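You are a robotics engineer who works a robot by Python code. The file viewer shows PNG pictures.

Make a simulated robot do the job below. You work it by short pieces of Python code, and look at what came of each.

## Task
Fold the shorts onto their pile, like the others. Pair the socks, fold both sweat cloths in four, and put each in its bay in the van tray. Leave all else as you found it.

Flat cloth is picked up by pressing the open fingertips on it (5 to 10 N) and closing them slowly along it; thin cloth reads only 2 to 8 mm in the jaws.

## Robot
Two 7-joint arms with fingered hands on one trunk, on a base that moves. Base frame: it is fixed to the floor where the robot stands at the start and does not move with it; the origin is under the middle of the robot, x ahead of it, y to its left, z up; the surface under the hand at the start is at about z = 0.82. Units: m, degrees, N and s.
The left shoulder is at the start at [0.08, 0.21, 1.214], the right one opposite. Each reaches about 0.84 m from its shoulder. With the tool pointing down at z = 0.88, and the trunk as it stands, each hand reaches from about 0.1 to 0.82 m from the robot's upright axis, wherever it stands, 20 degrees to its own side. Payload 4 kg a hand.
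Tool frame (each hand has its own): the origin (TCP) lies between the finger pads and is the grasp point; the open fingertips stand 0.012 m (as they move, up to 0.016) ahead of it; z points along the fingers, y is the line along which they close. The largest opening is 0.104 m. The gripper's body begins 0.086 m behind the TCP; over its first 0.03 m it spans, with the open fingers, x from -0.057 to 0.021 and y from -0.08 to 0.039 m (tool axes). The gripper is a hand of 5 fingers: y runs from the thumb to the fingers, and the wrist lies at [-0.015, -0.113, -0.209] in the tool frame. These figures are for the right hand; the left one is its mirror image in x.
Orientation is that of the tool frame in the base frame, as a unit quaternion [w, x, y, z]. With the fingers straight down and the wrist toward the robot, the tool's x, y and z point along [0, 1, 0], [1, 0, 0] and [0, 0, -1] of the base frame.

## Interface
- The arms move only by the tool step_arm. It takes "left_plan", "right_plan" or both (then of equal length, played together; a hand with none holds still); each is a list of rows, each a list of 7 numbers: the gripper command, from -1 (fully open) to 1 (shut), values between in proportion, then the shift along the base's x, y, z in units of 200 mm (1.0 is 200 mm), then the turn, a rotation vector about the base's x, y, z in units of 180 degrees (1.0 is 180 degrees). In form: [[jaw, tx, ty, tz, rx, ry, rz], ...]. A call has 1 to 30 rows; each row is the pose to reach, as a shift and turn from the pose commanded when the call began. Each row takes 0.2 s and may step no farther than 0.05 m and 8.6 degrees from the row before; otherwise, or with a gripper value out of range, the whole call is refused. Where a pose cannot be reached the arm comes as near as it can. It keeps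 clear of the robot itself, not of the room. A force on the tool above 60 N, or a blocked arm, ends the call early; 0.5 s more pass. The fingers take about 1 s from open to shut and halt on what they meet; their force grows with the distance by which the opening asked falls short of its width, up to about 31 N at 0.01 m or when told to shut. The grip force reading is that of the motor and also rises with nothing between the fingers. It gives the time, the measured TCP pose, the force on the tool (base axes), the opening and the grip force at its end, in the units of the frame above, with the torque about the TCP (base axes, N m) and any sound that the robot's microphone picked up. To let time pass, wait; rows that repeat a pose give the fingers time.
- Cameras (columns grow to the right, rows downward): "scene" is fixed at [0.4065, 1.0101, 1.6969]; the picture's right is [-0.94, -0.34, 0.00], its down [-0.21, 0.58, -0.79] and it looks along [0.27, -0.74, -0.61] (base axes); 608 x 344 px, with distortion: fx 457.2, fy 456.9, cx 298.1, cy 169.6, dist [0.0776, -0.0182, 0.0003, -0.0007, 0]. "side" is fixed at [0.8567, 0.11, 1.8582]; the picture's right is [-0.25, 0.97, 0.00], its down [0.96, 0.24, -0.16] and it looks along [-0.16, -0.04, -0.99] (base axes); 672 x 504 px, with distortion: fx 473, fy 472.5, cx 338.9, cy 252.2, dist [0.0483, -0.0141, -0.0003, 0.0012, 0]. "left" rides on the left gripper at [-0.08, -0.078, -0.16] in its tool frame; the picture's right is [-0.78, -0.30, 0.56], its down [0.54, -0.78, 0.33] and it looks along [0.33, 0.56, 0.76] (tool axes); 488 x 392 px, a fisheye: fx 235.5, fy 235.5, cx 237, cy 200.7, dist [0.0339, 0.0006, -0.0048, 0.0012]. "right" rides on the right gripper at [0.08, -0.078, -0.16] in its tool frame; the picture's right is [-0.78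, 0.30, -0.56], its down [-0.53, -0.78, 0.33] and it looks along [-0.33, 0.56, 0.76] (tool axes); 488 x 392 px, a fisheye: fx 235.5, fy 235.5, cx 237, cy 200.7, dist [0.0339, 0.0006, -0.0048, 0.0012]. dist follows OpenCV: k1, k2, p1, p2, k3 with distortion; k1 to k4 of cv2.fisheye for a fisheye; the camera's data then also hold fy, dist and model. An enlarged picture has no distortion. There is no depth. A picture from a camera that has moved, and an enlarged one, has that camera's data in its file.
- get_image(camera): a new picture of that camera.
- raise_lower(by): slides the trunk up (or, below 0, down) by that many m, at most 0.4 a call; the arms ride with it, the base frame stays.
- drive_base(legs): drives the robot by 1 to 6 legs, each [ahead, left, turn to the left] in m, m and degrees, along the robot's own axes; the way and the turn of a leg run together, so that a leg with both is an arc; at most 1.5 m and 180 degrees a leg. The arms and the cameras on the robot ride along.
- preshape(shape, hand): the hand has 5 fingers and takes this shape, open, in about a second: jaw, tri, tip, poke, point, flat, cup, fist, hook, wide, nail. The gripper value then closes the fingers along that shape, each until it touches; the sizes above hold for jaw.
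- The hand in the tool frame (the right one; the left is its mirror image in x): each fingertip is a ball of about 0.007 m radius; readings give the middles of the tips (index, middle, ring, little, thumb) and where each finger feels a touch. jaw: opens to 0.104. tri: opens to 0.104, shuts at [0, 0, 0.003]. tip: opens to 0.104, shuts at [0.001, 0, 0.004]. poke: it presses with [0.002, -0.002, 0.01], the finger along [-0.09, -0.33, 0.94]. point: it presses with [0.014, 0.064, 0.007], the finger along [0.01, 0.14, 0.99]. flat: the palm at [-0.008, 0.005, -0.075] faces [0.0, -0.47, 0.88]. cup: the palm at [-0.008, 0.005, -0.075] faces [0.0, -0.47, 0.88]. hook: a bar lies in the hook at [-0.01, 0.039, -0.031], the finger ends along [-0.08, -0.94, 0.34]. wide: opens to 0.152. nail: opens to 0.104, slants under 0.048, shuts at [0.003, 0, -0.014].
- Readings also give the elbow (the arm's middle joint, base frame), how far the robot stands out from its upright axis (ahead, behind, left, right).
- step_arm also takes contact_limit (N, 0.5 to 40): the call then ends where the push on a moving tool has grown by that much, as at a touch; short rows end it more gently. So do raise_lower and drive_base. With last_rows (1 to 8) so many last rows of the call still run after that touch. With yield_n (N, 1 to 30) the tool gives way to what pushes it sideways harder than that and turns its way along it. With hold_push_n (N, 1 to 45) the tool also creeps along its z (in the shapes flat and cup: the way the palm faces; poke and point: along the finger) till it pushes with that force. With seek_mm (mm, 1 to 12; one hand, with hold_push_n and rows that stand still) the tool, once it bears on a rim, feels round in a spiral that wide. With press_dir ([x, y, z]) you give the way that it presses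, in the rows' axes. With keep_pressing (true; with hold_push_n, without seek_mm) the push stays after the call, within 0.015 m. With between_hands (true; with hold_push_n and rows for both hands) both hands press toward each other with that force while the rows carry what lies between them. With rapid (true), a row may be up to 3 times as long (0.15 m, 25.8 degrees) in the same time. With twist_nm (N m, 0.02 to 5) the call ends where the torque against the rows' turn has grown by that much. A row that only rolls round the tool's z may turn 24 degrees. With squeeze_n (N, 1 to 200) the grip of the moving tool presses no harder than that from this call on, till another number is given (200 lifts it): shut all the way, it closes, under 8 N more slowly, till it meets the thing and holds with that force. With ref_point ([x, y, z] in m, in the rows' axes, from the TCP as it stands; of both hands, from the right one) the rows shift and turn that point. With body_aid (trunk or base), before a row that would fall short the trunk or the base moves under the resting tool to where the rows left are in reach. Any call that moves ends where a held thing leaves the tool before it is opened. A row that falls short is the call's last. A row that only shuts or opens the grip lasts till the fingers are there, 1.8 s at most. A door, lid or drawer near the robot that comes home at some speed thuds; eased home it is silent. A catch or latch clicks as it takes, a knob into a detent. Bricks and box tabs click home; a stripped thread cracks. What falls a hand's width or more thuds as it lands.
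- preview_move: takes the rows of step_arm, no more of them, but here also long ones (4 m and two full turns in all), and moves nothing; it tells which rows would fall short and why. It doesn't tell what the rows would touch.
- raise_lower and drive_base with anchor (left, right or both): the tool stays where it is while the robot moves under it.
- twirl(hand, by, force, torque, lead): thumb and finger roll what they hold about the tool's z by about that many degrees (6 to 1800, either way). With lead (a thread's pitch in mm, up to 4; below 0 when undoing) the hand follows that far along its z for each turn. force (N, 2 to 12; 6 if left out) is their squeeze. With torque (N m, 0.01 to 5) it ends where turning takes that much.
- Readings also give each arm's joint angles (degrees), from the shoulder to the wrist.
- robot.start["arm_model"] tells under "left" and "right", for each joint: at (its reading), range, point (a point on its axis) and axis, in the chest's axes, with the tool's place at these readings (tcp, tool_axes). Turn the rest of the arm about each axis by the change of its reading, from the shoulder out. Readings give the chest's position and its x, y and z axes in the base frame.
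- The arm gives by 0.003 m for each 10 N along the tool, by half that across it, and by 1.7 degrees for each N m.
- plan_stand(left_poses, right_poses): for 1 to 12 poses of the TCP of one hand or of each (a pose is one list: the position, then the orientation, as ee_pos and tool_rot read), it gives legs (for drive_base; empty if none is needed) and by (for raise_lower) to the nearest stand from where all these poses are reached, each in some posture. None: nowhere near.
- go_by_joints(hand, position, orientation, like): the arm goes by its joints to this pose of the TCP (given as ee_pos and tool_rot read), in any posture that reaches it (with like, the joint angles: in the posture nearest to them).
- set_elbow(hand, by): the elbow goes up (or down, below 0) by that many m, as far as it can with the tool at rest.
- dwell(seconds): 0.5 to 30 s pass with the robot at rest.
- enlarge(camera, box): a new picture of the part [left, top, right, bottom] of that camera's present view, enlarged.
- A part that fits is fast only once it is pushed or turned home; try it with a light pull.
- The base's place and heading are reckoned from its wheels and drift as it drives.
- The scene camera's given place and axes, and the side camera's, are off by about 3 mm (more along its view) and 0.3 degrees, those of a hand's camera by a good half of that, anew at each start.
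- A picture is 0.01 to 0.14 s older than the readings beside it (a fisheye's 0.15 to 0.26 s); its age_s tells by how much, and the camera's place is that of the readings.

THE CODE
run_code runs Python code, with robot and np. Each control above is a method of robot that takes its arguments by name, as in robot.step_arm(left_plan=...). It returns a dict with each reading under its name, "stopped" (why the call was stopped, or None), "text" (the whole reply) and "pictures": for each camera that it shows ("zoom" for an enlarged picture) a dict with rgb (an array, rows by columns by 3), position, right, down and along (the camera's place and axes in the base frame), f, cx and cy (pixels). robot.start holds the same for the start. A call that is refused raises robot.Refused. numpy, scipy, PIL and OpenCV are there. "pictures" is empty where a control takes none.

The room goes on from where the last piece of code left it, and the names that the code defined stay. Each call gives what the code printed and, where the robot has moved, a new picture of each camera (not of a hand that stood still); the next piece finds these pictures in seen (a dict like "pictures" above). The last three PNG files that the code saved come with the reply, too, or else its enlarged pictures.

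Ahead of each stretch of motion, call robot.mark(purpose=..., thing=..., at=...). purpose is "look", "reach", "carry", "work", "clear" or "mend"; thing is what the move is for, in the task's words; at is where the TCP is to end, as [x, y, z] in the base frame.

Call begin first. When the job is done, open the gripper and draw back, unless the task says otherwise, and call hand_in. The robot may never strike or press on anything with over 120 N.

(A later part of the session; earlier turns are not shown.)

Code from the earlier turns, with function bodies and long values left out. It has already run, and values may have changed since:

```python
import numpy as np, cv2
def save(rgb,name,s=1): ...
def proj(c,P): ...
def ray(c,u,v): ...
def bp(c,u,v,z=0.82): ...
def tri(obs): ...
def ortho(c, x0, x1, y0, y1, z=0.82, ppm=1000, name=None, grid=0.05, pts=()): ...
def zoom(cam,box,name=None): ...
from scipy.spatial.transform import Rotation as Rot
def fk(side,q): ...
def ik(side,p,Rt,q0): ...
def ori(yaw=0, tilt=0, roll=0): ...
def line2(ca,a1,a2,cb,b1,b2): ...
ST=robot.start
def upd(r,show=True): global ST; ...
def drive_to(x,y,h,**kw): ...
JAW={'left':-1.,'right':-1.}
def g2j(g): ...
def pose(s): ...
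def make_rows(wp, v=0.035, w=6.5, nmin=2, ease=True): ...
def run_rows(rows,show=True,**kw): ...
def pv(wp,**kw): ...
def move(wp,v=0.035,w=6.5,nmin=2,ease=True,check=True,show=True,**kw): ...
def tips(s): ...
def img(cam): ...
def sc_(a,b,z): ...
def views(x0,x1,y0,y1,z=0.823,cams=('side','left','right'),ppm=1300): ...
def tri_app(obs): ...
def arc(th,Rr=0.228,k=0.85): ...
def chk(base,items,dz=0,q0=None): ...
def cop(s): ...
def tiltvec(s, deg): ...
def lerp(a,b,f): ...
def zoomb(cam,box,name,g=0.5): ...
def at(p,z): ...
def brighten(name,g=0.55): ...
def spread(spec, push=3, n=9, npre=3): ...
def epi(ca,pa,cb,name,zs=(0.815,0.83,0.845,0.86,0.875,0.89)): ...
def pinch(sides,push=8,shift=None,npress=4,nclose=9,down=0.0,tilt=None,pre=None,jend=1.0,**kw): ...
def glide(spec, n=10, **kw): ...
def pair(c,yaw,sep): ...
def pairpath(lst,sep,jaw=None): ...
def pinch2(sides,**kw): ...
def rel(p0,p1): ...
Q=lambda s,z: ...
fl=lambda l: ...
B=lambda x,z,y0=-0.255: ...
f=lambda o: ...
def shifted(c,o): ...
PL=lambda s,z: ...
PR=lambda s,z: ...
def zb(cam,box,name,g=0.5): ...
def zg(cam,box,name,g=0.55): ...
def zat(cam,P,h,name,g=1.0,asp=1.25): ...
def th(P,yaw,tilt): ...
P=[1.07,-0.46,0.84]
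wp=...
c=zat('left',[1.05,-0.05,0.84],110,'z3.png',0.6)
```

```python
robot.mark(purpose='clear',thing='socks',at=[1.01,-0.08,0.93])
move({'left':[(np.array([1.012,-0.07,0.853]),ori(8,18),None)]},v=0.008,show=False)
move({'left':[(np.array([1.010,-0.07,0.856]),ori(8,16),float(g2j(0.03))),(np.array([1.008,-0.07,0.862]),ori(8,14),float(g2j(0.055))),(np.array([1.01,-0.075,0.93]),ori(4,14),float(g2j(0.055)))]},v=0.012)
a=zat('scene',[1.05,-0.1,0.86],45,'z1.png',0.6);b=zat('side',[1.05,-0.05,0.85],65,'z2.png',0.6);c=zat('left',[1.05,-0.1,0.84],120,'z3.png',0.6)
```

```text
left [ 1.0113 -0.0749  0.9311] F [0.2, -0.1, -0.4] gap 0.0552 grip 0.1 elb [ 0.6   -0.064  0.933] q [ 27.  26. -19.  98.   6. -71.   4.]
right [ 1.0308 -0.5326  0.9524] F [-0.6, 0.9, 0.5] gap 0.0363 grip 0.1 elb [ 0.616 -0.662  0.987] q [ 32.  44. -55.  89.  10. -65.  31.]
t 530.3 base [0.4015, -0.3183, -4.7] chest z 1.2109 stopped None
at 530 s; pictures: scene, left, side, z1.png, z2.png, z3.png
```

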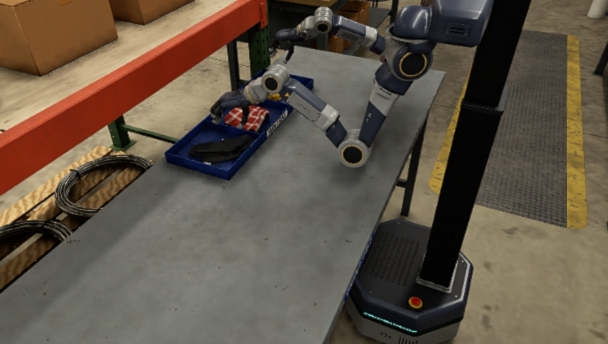

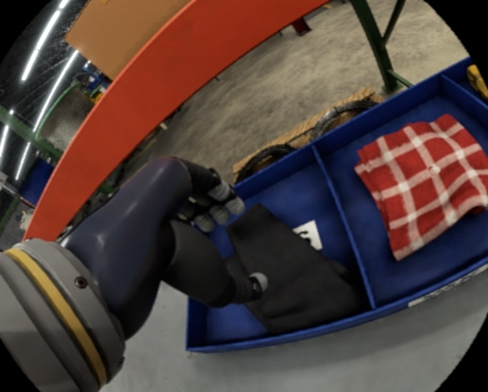

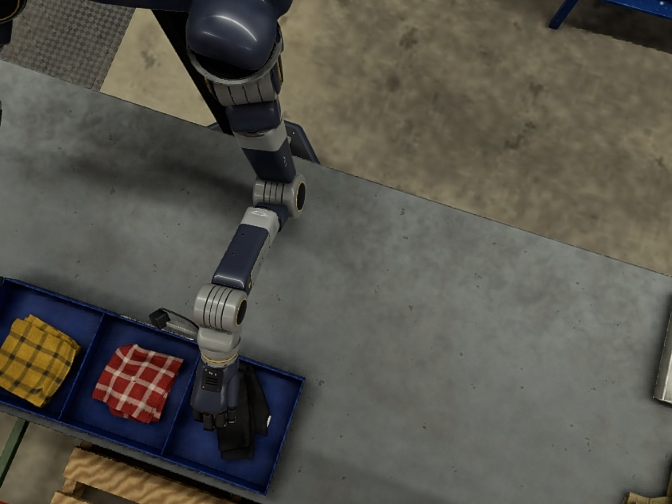

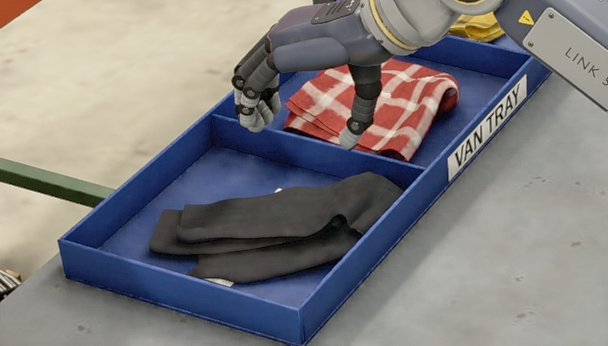

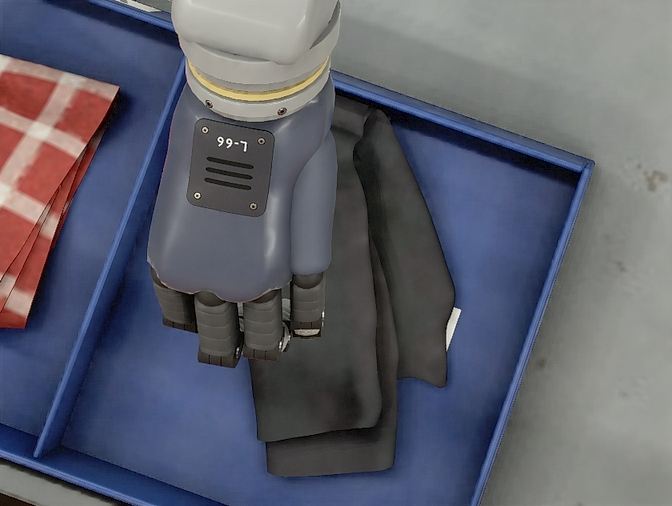

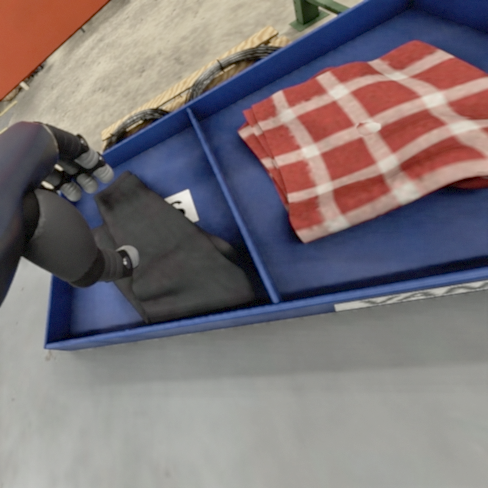

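```python
P=[1.04,-0.265,0.835]
a=zat('scene',P,20,'z1.png');b=zat('side',P,48,'z2.png');c=zat('left',P,75,'z3.png')
```

```text
at 530 s; pictures: z1.png, z2.png, z3.png
```

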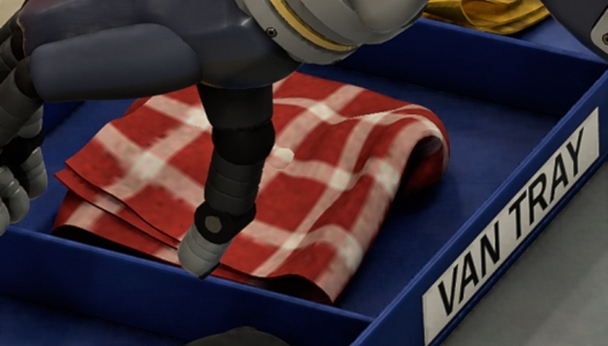

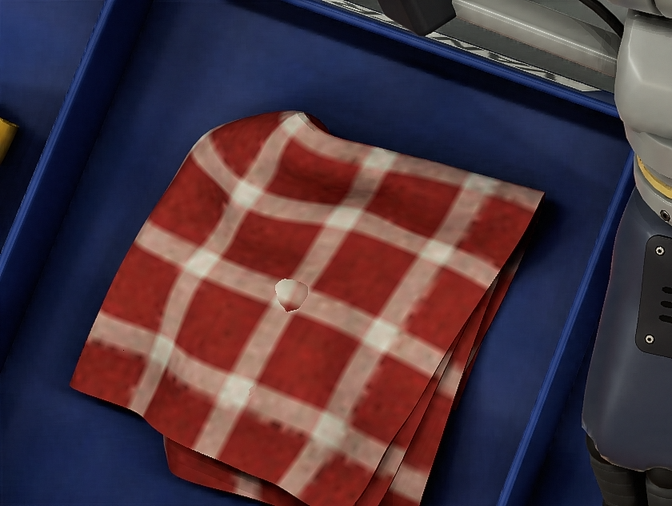

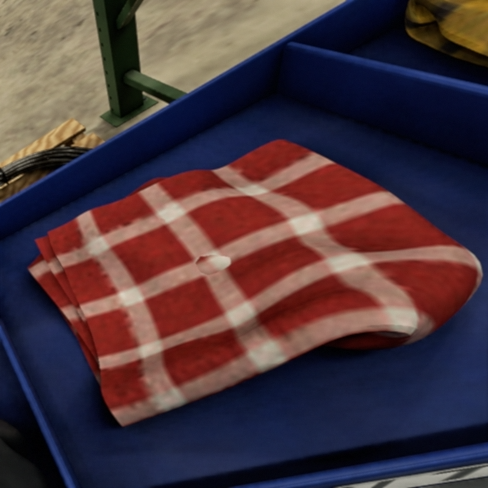

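```python
cs=zoom('side',[80,330,200,440]);cl=img('left');cr=img('right')
ortho(cs,0.94,1.20,-0.40,-0.13,z=0.828,name='o1.png',ppm=2600,pts=tips('left'))
cl2=zoom('left',[320,80,488,280]);ortho(cl2,0.94,1.20,-0.40,-0.13,z=0.828,name='o2.png',ppm=2600,pts=tips('left'))
ortho(cr,0.94,1.20,-0.40,-0.13,z=0.828,name='o3.png',ppm=2600,pts=tips('left'))
```

```text
at 530 s; pictures: o1.png, o2.png, o3.png
```

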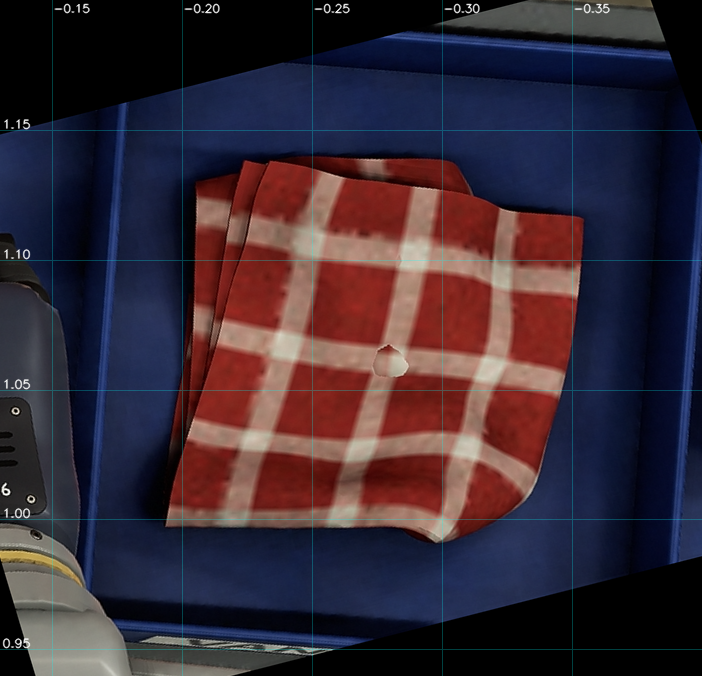

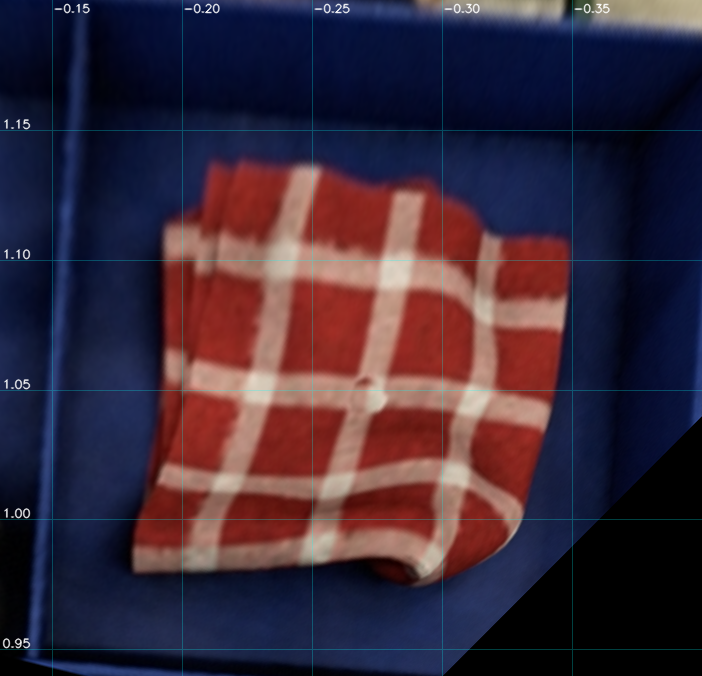

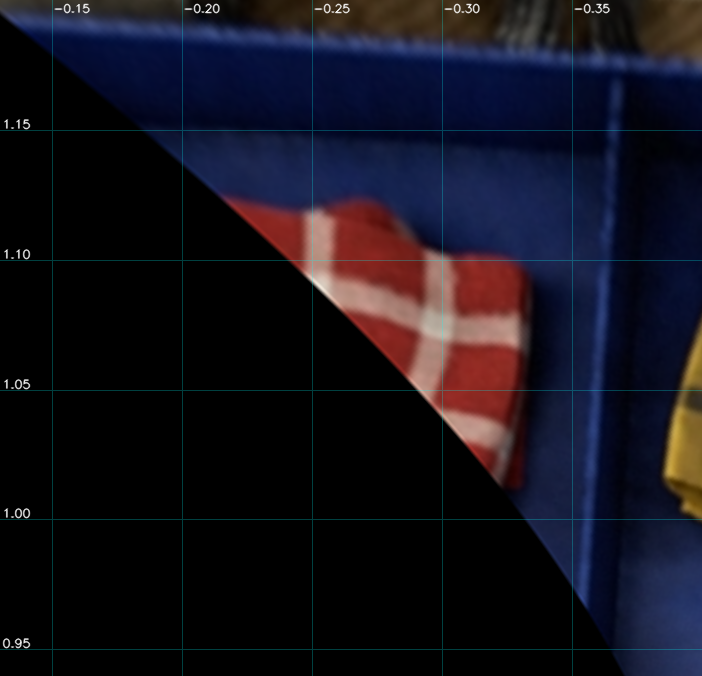

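```python
def o2p(u,v,x1=1.20,y1=-0.13,ppm=2600,z=0.828): return np.array([x1-v/ppm,y1-u/ppm,z])
pairs={'nearleft':((167,526),(133,573)),'c31':((466,447),(455,473)),'c21':((360,447),(337,487)),'c11':((256,440),(226,484)),'bump':((390,360),(368,395)),'arch':((438,530),(425,570)),'crease2':((343,516),(320,548)),'c32':((491,370),(474,400)),'c23':((416,254),(400,272)),'c13':((308,243),(285,260)),'farright':((583,217),(569,240))}
off=np.array([-0.016,0.012,0])
for n,(s,l) in pairs.items():
    Ps=o2p(*s)+off;Pl=o2p(*l)
    cs0=np.array(cs['position'])+off;cl0=np.array(cl2['position'])
    A=np.zeros((3,3));b=np.zeros(3)
    for o,P in((cs0,Ps),(cl0,Pl)):
        d=(P-o)/np.linalg.norm(P-o);M=np.eye(3)-np.outer(d,d);A+=M;b+=M@o
    print(n,np.round(np.linalg.solve(A,b),3))
print(cl2['position'])
zat('right',[1.05,-0.475,0.83],95,'z1.png');zat('side',[1.06,-0.48,0.83],55,'z2.png');zat('right',[1.05,-0.31,0.83],45,'z3.png')
```

```text
nearleft [ 0.981 -0.182  0.826]
c31 [ 1.007 -0.289  0.852]
c21 [ 1.012 -0.257  0.83 ]
c11 [ 1.015 -0.218  0.825]
bump [ 1.044 -0.267  0.835]
arch [ 0.976 -0.281  0.846]
crease2 [ 0.983 -0.245  0.845]
c32 [ 1.039 -0.303  0.841]
c23 [ 1.082 -0.274  0.844]
c13 [ 1.087 -0.233  0.843]
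farright [ 1.097 -0.337  0.841]
[ 0.9035 -0.1614  1.0677]
at 530 s; pictures: z1.png, z2.png, z3.png
```

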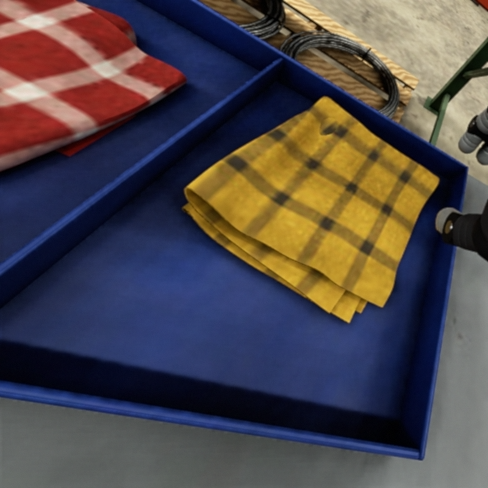

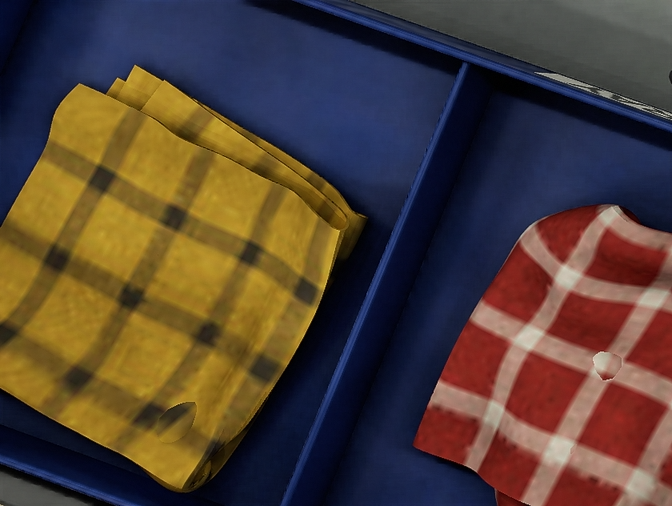

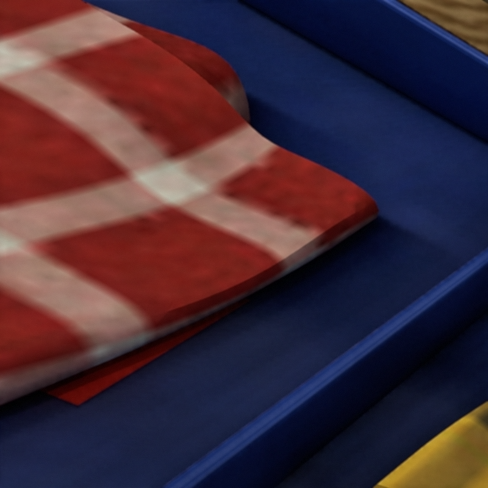

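```python
zat('side',[1.125,-0.285,0.835],20,'z1.png',0.7);zat('right',[1.11,-0.285,0.835],24,'z2.png',0.7);zat('left',[0.99,-0.275,0.835],32,'z3.png',0.6)
```

```text
at 530 s; pictures: z1.png, z2.png, z3.png
```

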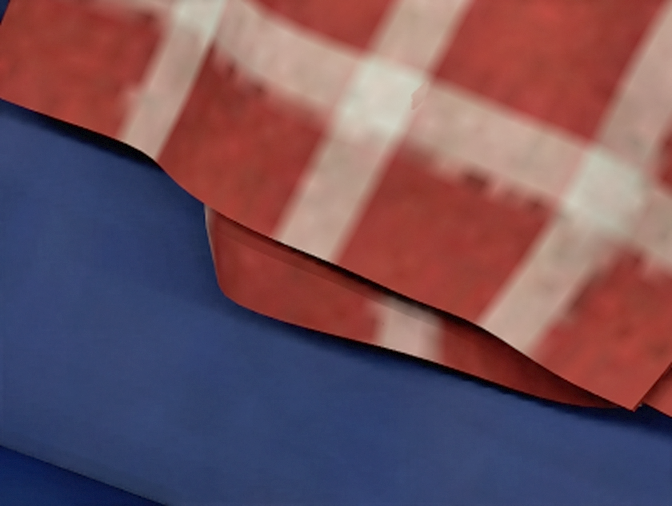

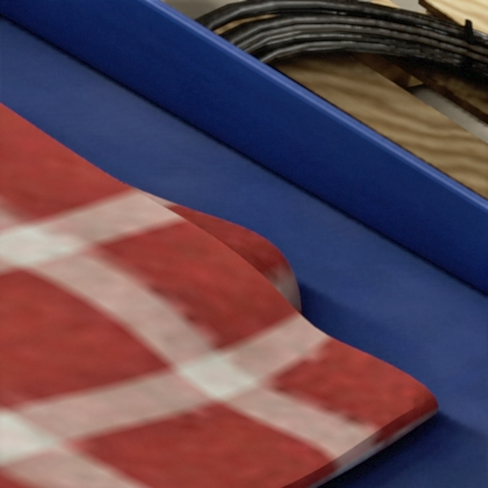

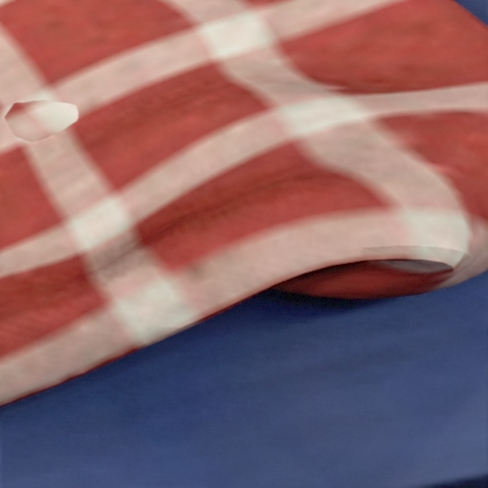

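```python
j50=float(g2j(0.05))
def pvpath(side,pts):
    p0,R0_=pose(side);rows=[]
    for P,R in pts:
        rv=Rot.from_matrix(R@R0_.T).as_rotvec()/np.pi
        rows.append([float(JAW[side]),*map(float,(np.array(P)-p0)/0.2),*map(float,rv)])
    return robot.preview_move(**{side+'_plan':rows})['text']
print(pvpath('left',[([1.0,-0.238,0.87],ori(-4,2)),([1.0,-0.238,0.834],ori(-4,2)),([1.02,-0.24,0.99],ori(-4,5)),([0.87,-0.23,0.99],ori(-4,0)),([0.86,-0.23,0.95],ori(-4,-6)),([0.92,-0.235,0.905],ori(-4,-8)),([1.07,-0.245,0.893],ori(-4,-8)),([1.10,-0.247,0.85],ori(-4,-6))]))
```

```text
every row is in reach
left fingertips at the last pose, as now bent (base frame): [[1.133, -0.255, 0.842], [1.134, -0.238, 0.842], [1.136, -0.221, 0.846], [1.14, -0.207, 0.858], [1.064, -0.244, 0.85]]
at 530 s; pictures: scene, side
```

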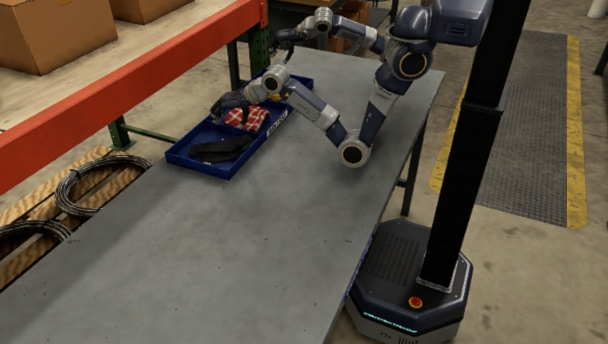

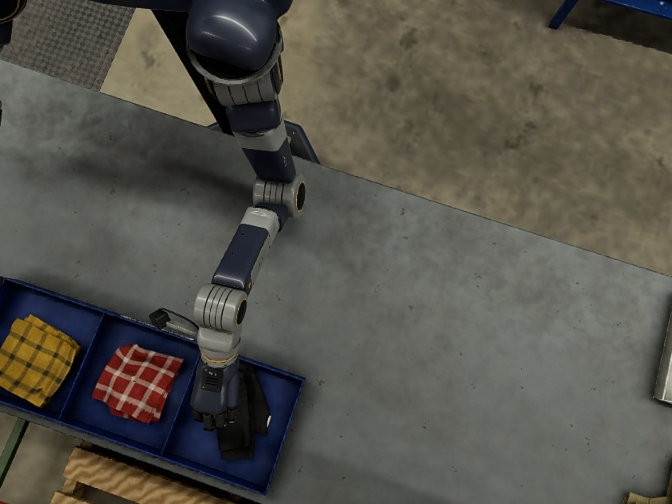

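```python
robot.mark(purpose='mend',thing='red sweat cloth',at=[1.0,-0.238,0.865])
move({'left':[(np.array([1.003,-0.21,0.905]),ori(-2,6),j50),(np.array([1.0,-0.238,0.868]),ori(-3,3),j50)]},v=0.03)
print(tips('left'))
c=img('left');ortho(c,0.90,1.16,-0.38,-0.13,z=0.828,name='o1.png',ppm=2400,pts=tips('left'))
zat('left',[1.0,-0.245,0.84],70,'z2.png',0.8)
```

```text
left [ 0.998  -0.238   0.8683] F [0.1, 0.4, -0.6] gap 0.0504 grip 0.1 elb [ 0.626 -0.098  0.94 ] q [  8.  29. -26.  86.  -2. -75.  21.]
right [ 1.0307 -0.5329  0.9524] F [-0.4, 0.3, -0.1] gap 0.0363 grip 0.0 elb [ 0.616 -0.663  0.988] q [ 32.  44. -55.  89.  10. -65.  31.]
t 532.4 base [0.4015, -0.3183, -4.7] chest z 1.2109 stopped None
[[ 1.02963396 -0.24577126  0.86580594]
 [ 1.03248579 -0.22889144  0.86563642]
 [ 1.03199965 -0.21205215  0.86969376]
 [ 1.03450344 -0.19817609  0.88252833]
 [ 0.96513298 -0.236266    0.86392594]]
at 532 s; pictures: scene, left, side, o1.png, z2.png
```

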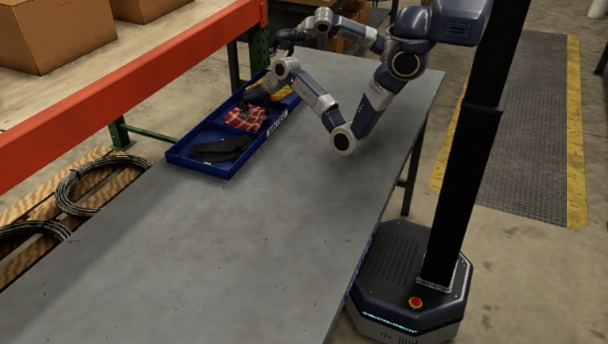

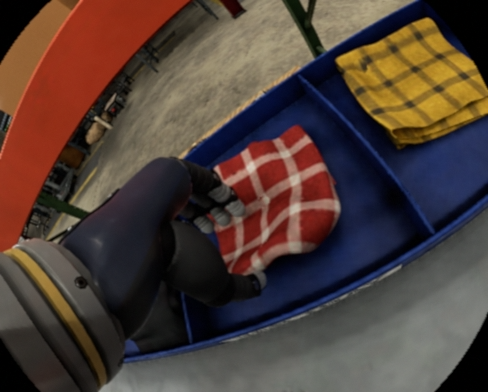

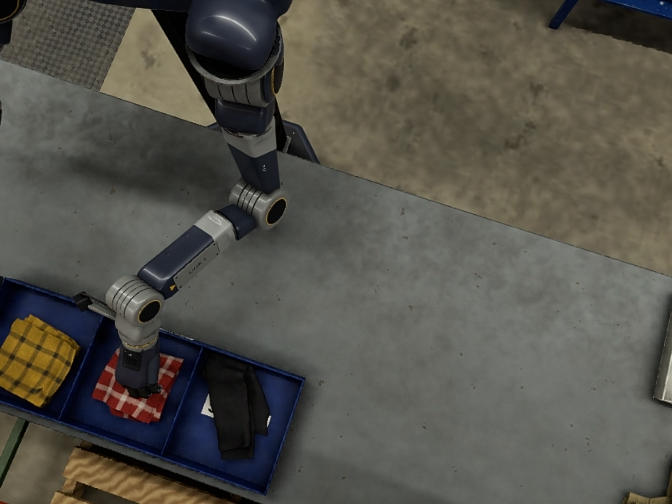

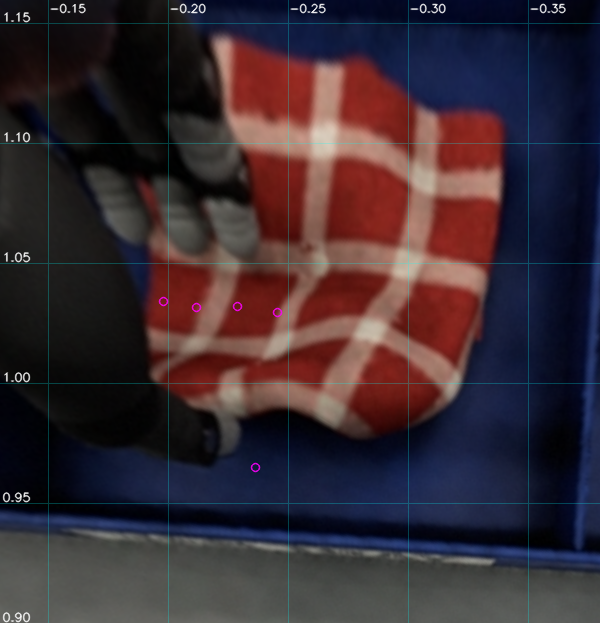

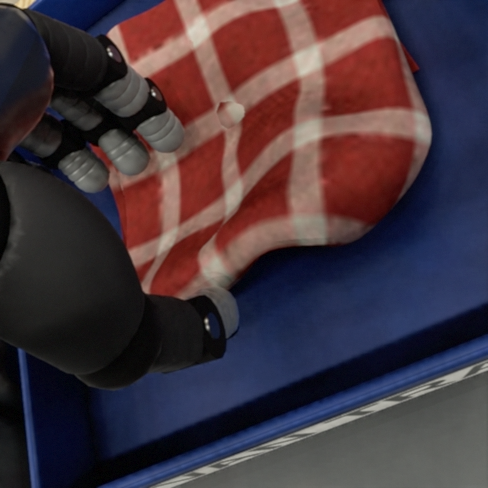

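```python
robot.mark(purpose='mend',thing='red sweat cloth',at=[0.993,-0.24,0.834])
j38=float(g2j(0.038))
move({'left':[(np.array([0.994,-0.241,0.838]),ori(-3,3),j38)]},v=0.012,show=False)
print(tips('left'))
r=pinch(['left'],push=6,down=0.004,npress=3,nclose=6,jend=1.0,squeeze_n=14)
print(tips('left'))
zat('left',[1.0,-0.255,0.84],70,'z1.png',0.8);zat('scene',[1.0,-0.245,0.84],22,'z2.png',0.8)
```

```text
[[ 1.01323533 -0.24787107  0.83580492]
 [ 1.0193317  -0.23075043  0.83697868]
 [ 1.01722804 -0.2153232   0.8397992 ]
 [ 1.01941813 -0.19879547  0.85097092]
 [ 0.9816461  -0.24119435  0.83809663]]
left [ 0.996  -0.2427  0.8373] F [1.5, 1.8, 7.3] gap 0.0148 grip 14.2 elb [ 0.615 -0.096  0.932] q [  7.  26. -26.  83.  -3. -69.  22.]
right [ 1.0305 -0.533   0.9525] F [0.1, -0.5, -0.4] gap 0.0363 grip 0.1 elb [ 0.615 -0.664  0.987] q [ 32.  44. -55.  89.  10. -64.  31.]
t 536.5 base [0.4015, -0.3183, -4.7] chest z 1.211 stopped None
[[ 1.00724839 -0.248018    0.83494785]
 [ 1.01192474 -0.23271345  0.83538654]
 [ 1.00814881 -0.21632349  0.83697446]
 [ 1.00923164 -0.19963721  0.85040151]
 [ 0.99211933 -0.24222399  0.83714578]]
at 536 s; pictures: scene, left, side, z1.png, z2.png
```

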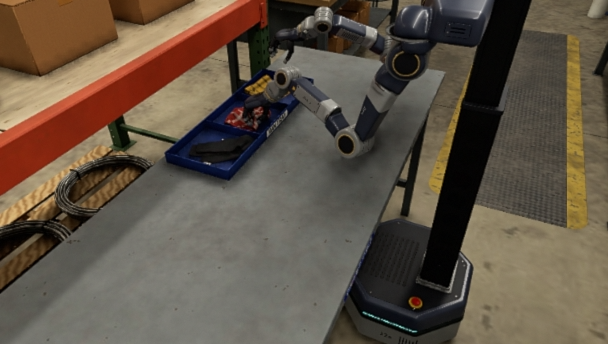

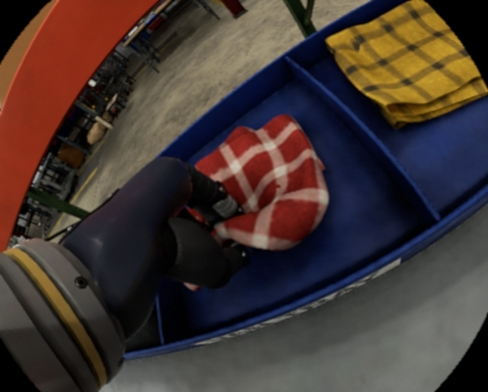

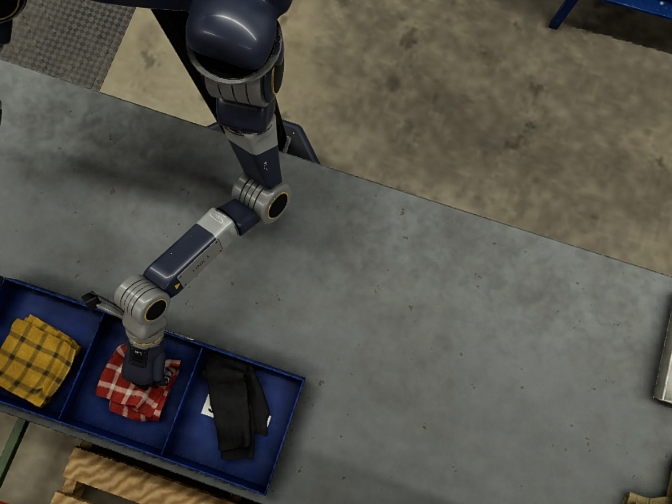

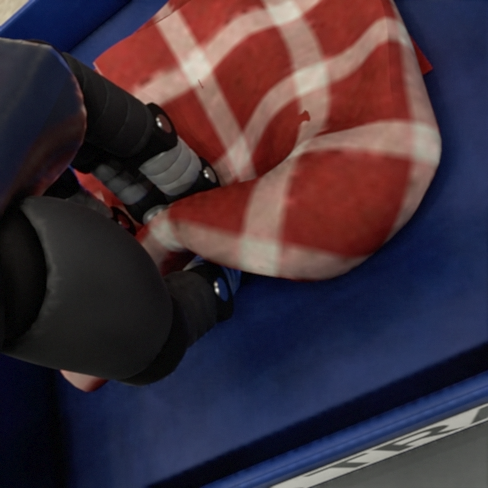

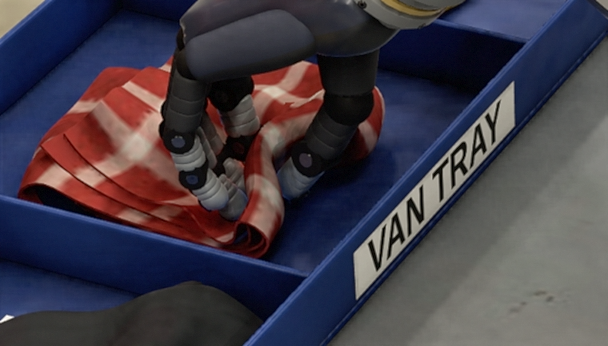

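```python
robot.mark(purpose='mend',thing='red sweat cloth',at=[1.0,-0.242,1.0])
move({'left':[(np.array([1.002,-0.243,0.875]),ori(-3,4),None),(np.array([1.02,-0.243,0.94]),ori(-4,4),None),(np.array([1.0,-0.242,1.0]),ori(-4,2),None)]},v=0.018)
print(tips('left'))
P=[1.0,-0.25,0.93]
zat('left',P,100,'z1.png',0.8);zat('scene',P,35,'z2.png',0.8);zat('right',P,80,'z3.png',0.8)
```

```text
left [ 0.9997 -0.2405  0.9954] F [1.1, 0.2, -0.5] gap 0.0124 grip 14.2 elb [ 0.701 -0.106  0.989] q [  5.  46. -22.  91.   5. -96.  19.]
right [ 1.0307 -0.533   0.9524] F [0.6, 0.7, -0.9] gap 0.0363 grip 0.0 elb [ 0.616 -0.665  0.986] q [ 32.  44. -55.  89.  10. -65.  31.]
t 539.1 base [0.4015, -0.3183, -4.7] chest z 1.2109 stopped None
[[ 1.0105787  -0.24706329  0.99305114]
 [ 1.014395   -0.23020915  0.99332266]
 [ 1.01110907 -0.21380609  0.9955345 ]
 [ 1.01400162 -0.19759263  1.00778877]
 [ 0.99583385 -0.23989771  0.99541206]]
at 540 s; pictures: scene, left, side, z1.png, z2.png, z3.png
```

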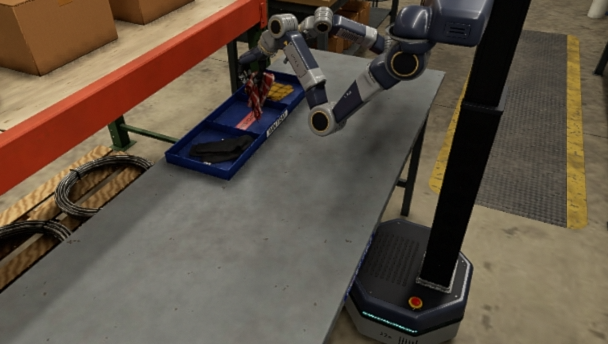

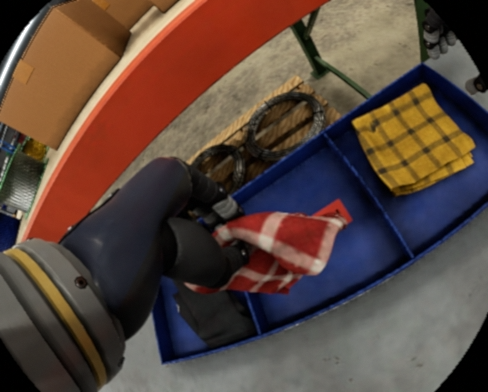

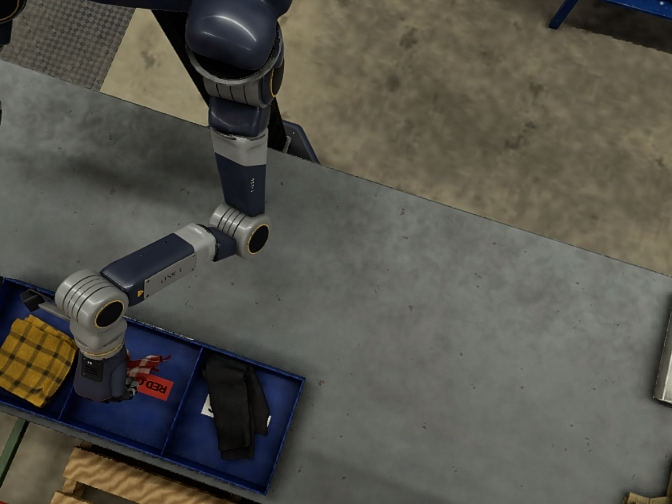

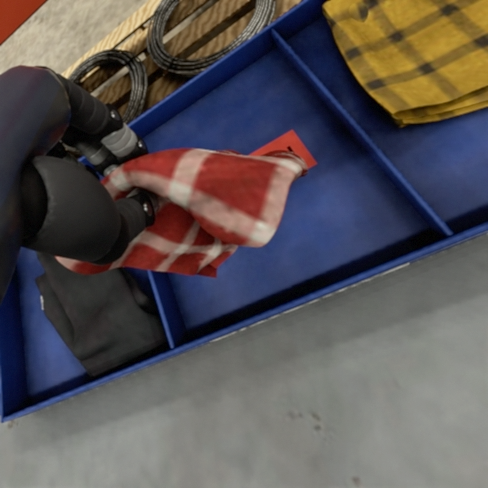

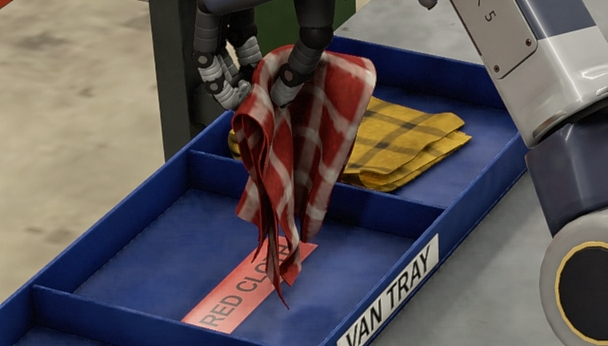

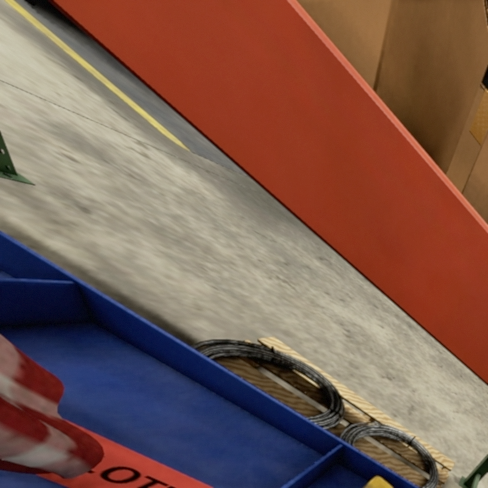

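```python
robot.mark(purpose='mend',thing='red sweat cloth',at=[0.92,-0.241,0.893])
move({'left':[(np.array([0.87,-0.237,0.992]),ori(-4,0),None),(np.array([0.83,-0.234,0.955]),ori(-4,-5),None),(np.array([0.865,-0.237,0.915]),ori(-4,-8),None),(np.array([0.915,-0.241,0.89]),ori(-4,-8),None)]},v=0.018)
p,R=pose('left');P=[p[0]-0.04,p[1]-0.01,0.85]
zat('left',P,100,'z1.png',0.8);zat('scene',P,30,'z2.png',0.8);zat('side',P,50,'z3.png',0.8)
```

```text
left [ 0.9154 -0.2411  0.8894] F [-0.2, -1.0, -0.3] gap 0.0124 grip 14.0 elb [ 0.617 -0.102  0.937] q [  6.  27. -25.  98.   2. -96.  21.]
right [ 1.0306 -0.533   0.9524] F [0.1, -1.2, -0.1] gap 0.0363 grip 0.0 elb [ 0.619 -0.663  0.985] q [ 32.  44. -55.  89.  10. -65.  31.]
t 543.7 base [0.4015, -0.3183, -4.7] chest z 1.2106 stopped None
at 544 s; pictures: scene, left, side, z1.png, z2.png, z3.png
```

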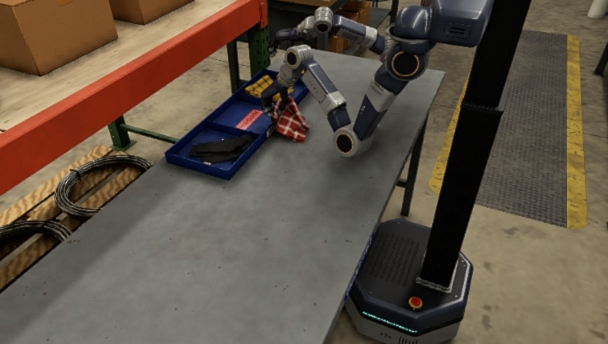

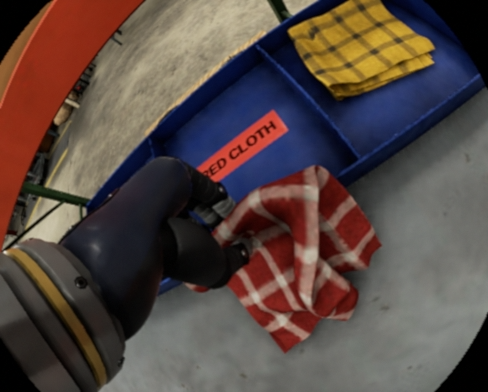

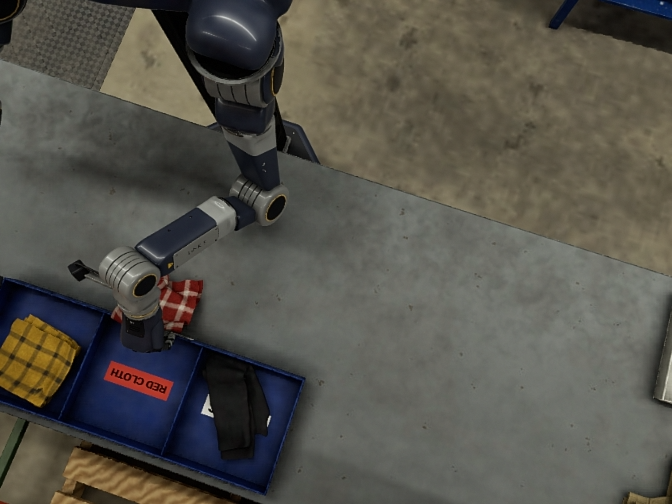

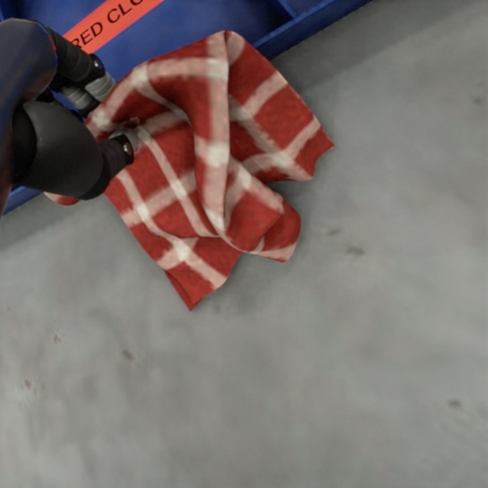

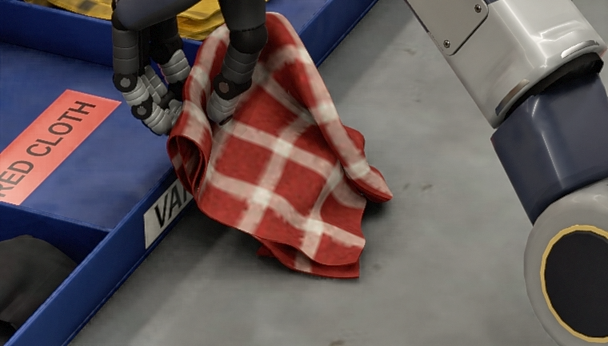

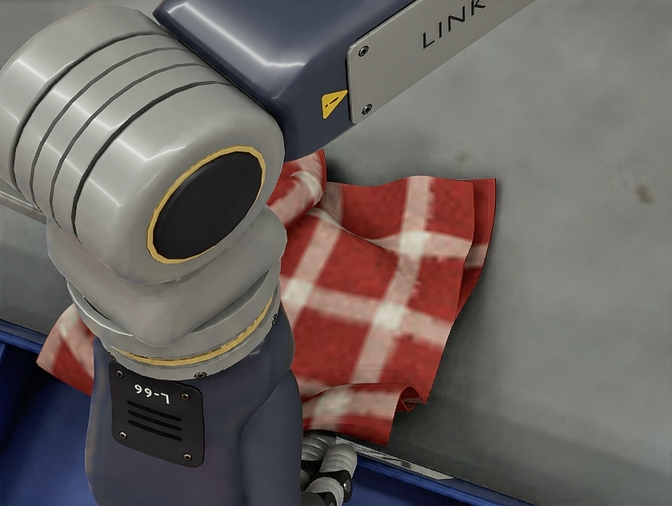

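```python
c=img('left');ortho(c,0.76,1.0,-0.40,-0.13,z=0.825,name='o1.png',ppm=2400,pts=tips('left'))
a=zat('left',[0.86,-0.28,0.85],70,'z2.png',0.8,1.0)
cr=img('right');print(proj(cr,[[0.88,-0.30,0.84]]))
b=zat('scene',[0.86,-0.27,0.85],22,'z3.png',0.8)
```

```text
[[-88.07479274 307.36374659]]
at 544 s; pictures: o1.png, z2.png, z3.png
```

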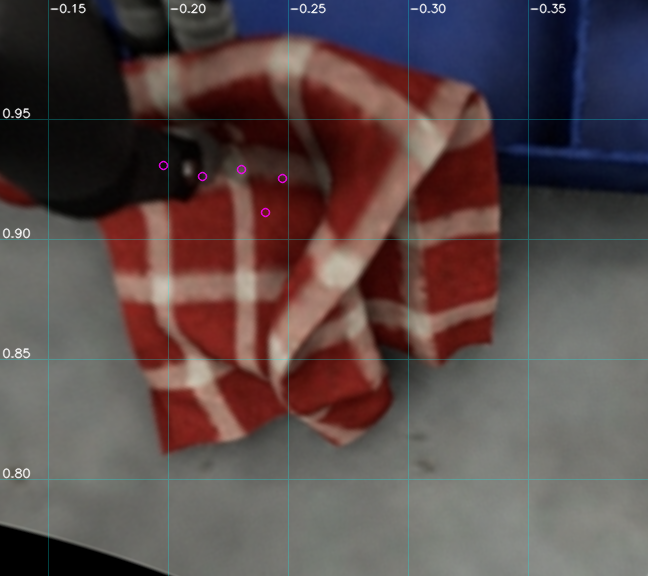

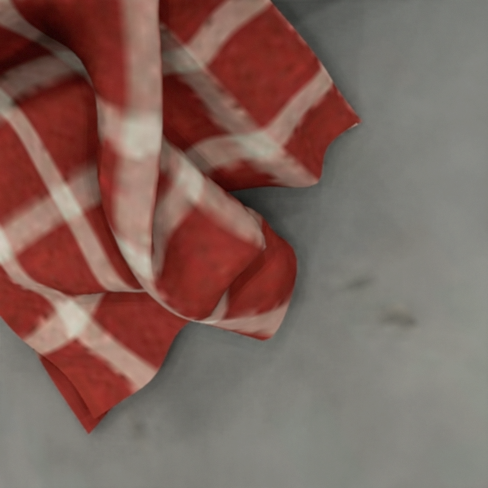

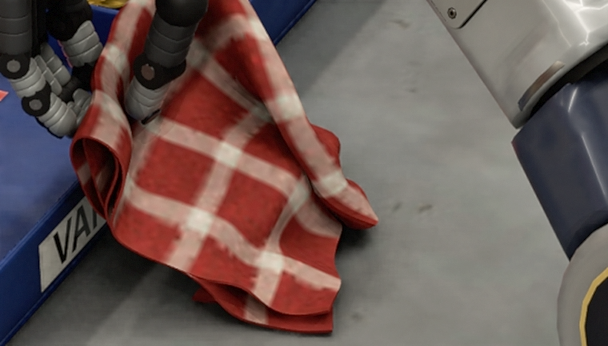

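```python
robot.mark(purpose='mend',thing='red sweat cloth',at=[1.035,-0.245,0.885])
move({'left':[(np.array([0.97,-0.241,0.888]),ori(-4,-8),None),(np.array([1.035,-0.245,0.882]),ori(-4,-8),None)]},v=0.014)
p,R=pose('left');P=[p[0]-0.04,p[1]-0.01,0.85]
zat('left',P,100,'z1.png',0.8);zat('scene',P,25,'z2.png',0.8);zat('side',P,50,'z3.png',0.8)
```

```text
left [ 1.0347 -0.244   0.8836] F [0.2, -0.1, 0.4] gap 0.0123 grip 14.5 elb [ 0.702 -0.107  0.987] q [  4.  45. -23.  68.   8. -82.  18.]
right [ 1.0308 -0.533   0.9524] F [-0.4, 0.6, 0.1] gap 0.0363 grip 0.1 elb [ 0.619 -0.664  0.986] q [ 32.  44. -55.  89.  10. -64.  31.]
t 546.3 base [0.4015, -0.3183, -4.7] chest z 1.2116 stopped None
at 547 s; pictures: scene, left, side, z1.png, z2.png, z3.png
```

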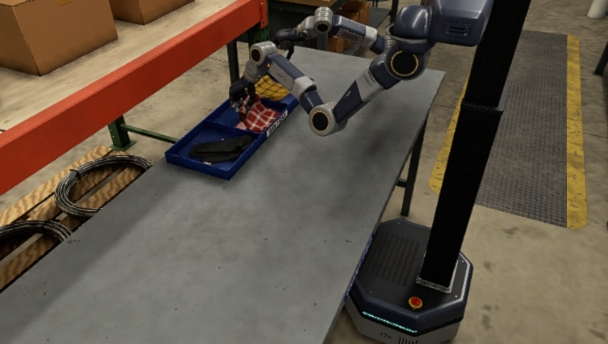

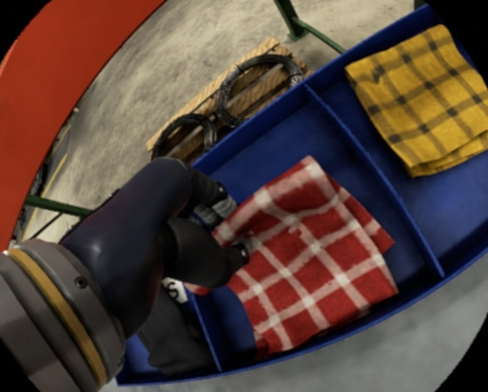

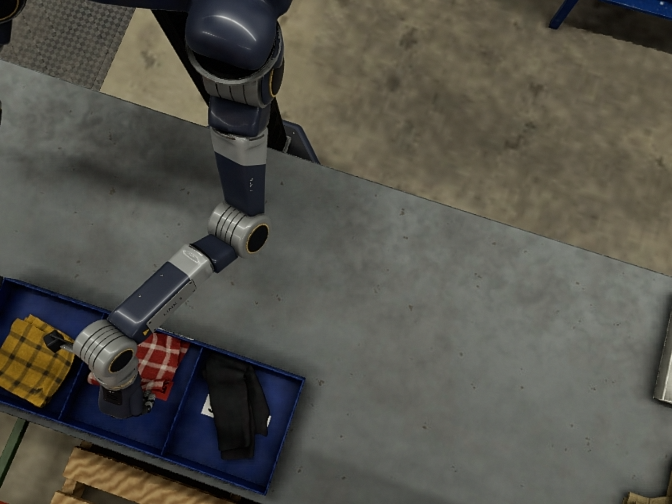

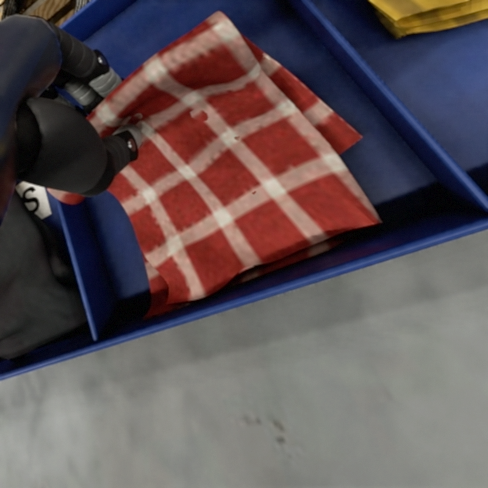

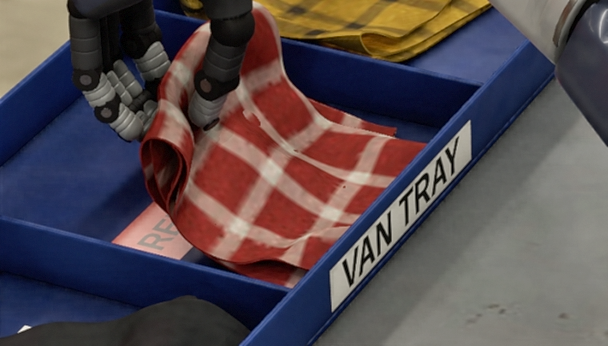

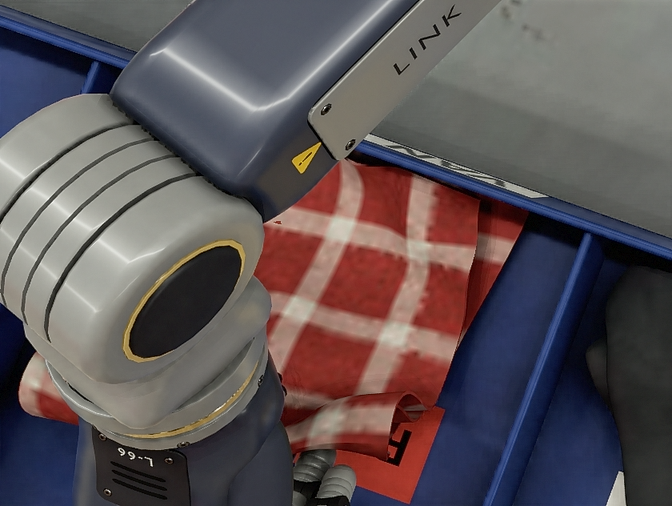

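```python
robot.mark(purpose='mend',thing='red sweat cloth',at=[1.092,-0.25,0.846])
move({'left':[(np.array([1.07,-0.247,0.868]),ori(-4,-9),None),(np.array([1.092,-0.249,0.846]),ori(-4,-9),None)]},v=0.012)
p,R=pose('left');P=[p[0]-0.04,p[1]-0.01,0.84]
zat('left',P,100,'z1.png',0.8);zat('scene',P,25,'z2.png',0.8);zat('side',P,50,'z3.png',0.8)
```

```text
left [ 1.0907 -0.2477  0.8455] F [-0.4, 0.1, -0.8] gap 0.0123 grip 13.7 elb [ 0.728 -0.122  1.023] q [  0.  54. -22.  44.  10. -69.  16.]
right [ 1.0307 -0.533   0.9524] F [-0.6, 1.1, -0.2] gap 0.0363 grip 0.1 elb [ 0.619 -0.664  0.986] q [ 32.  44. -55.  89.  10. -64.  31.]
t 548.7 base [0.4015, -0.3183, -4.7] chest z 1.2117 stopped None
at 549 s; pictures: scene, left, side, z1.png, z2.png, z3.png
```

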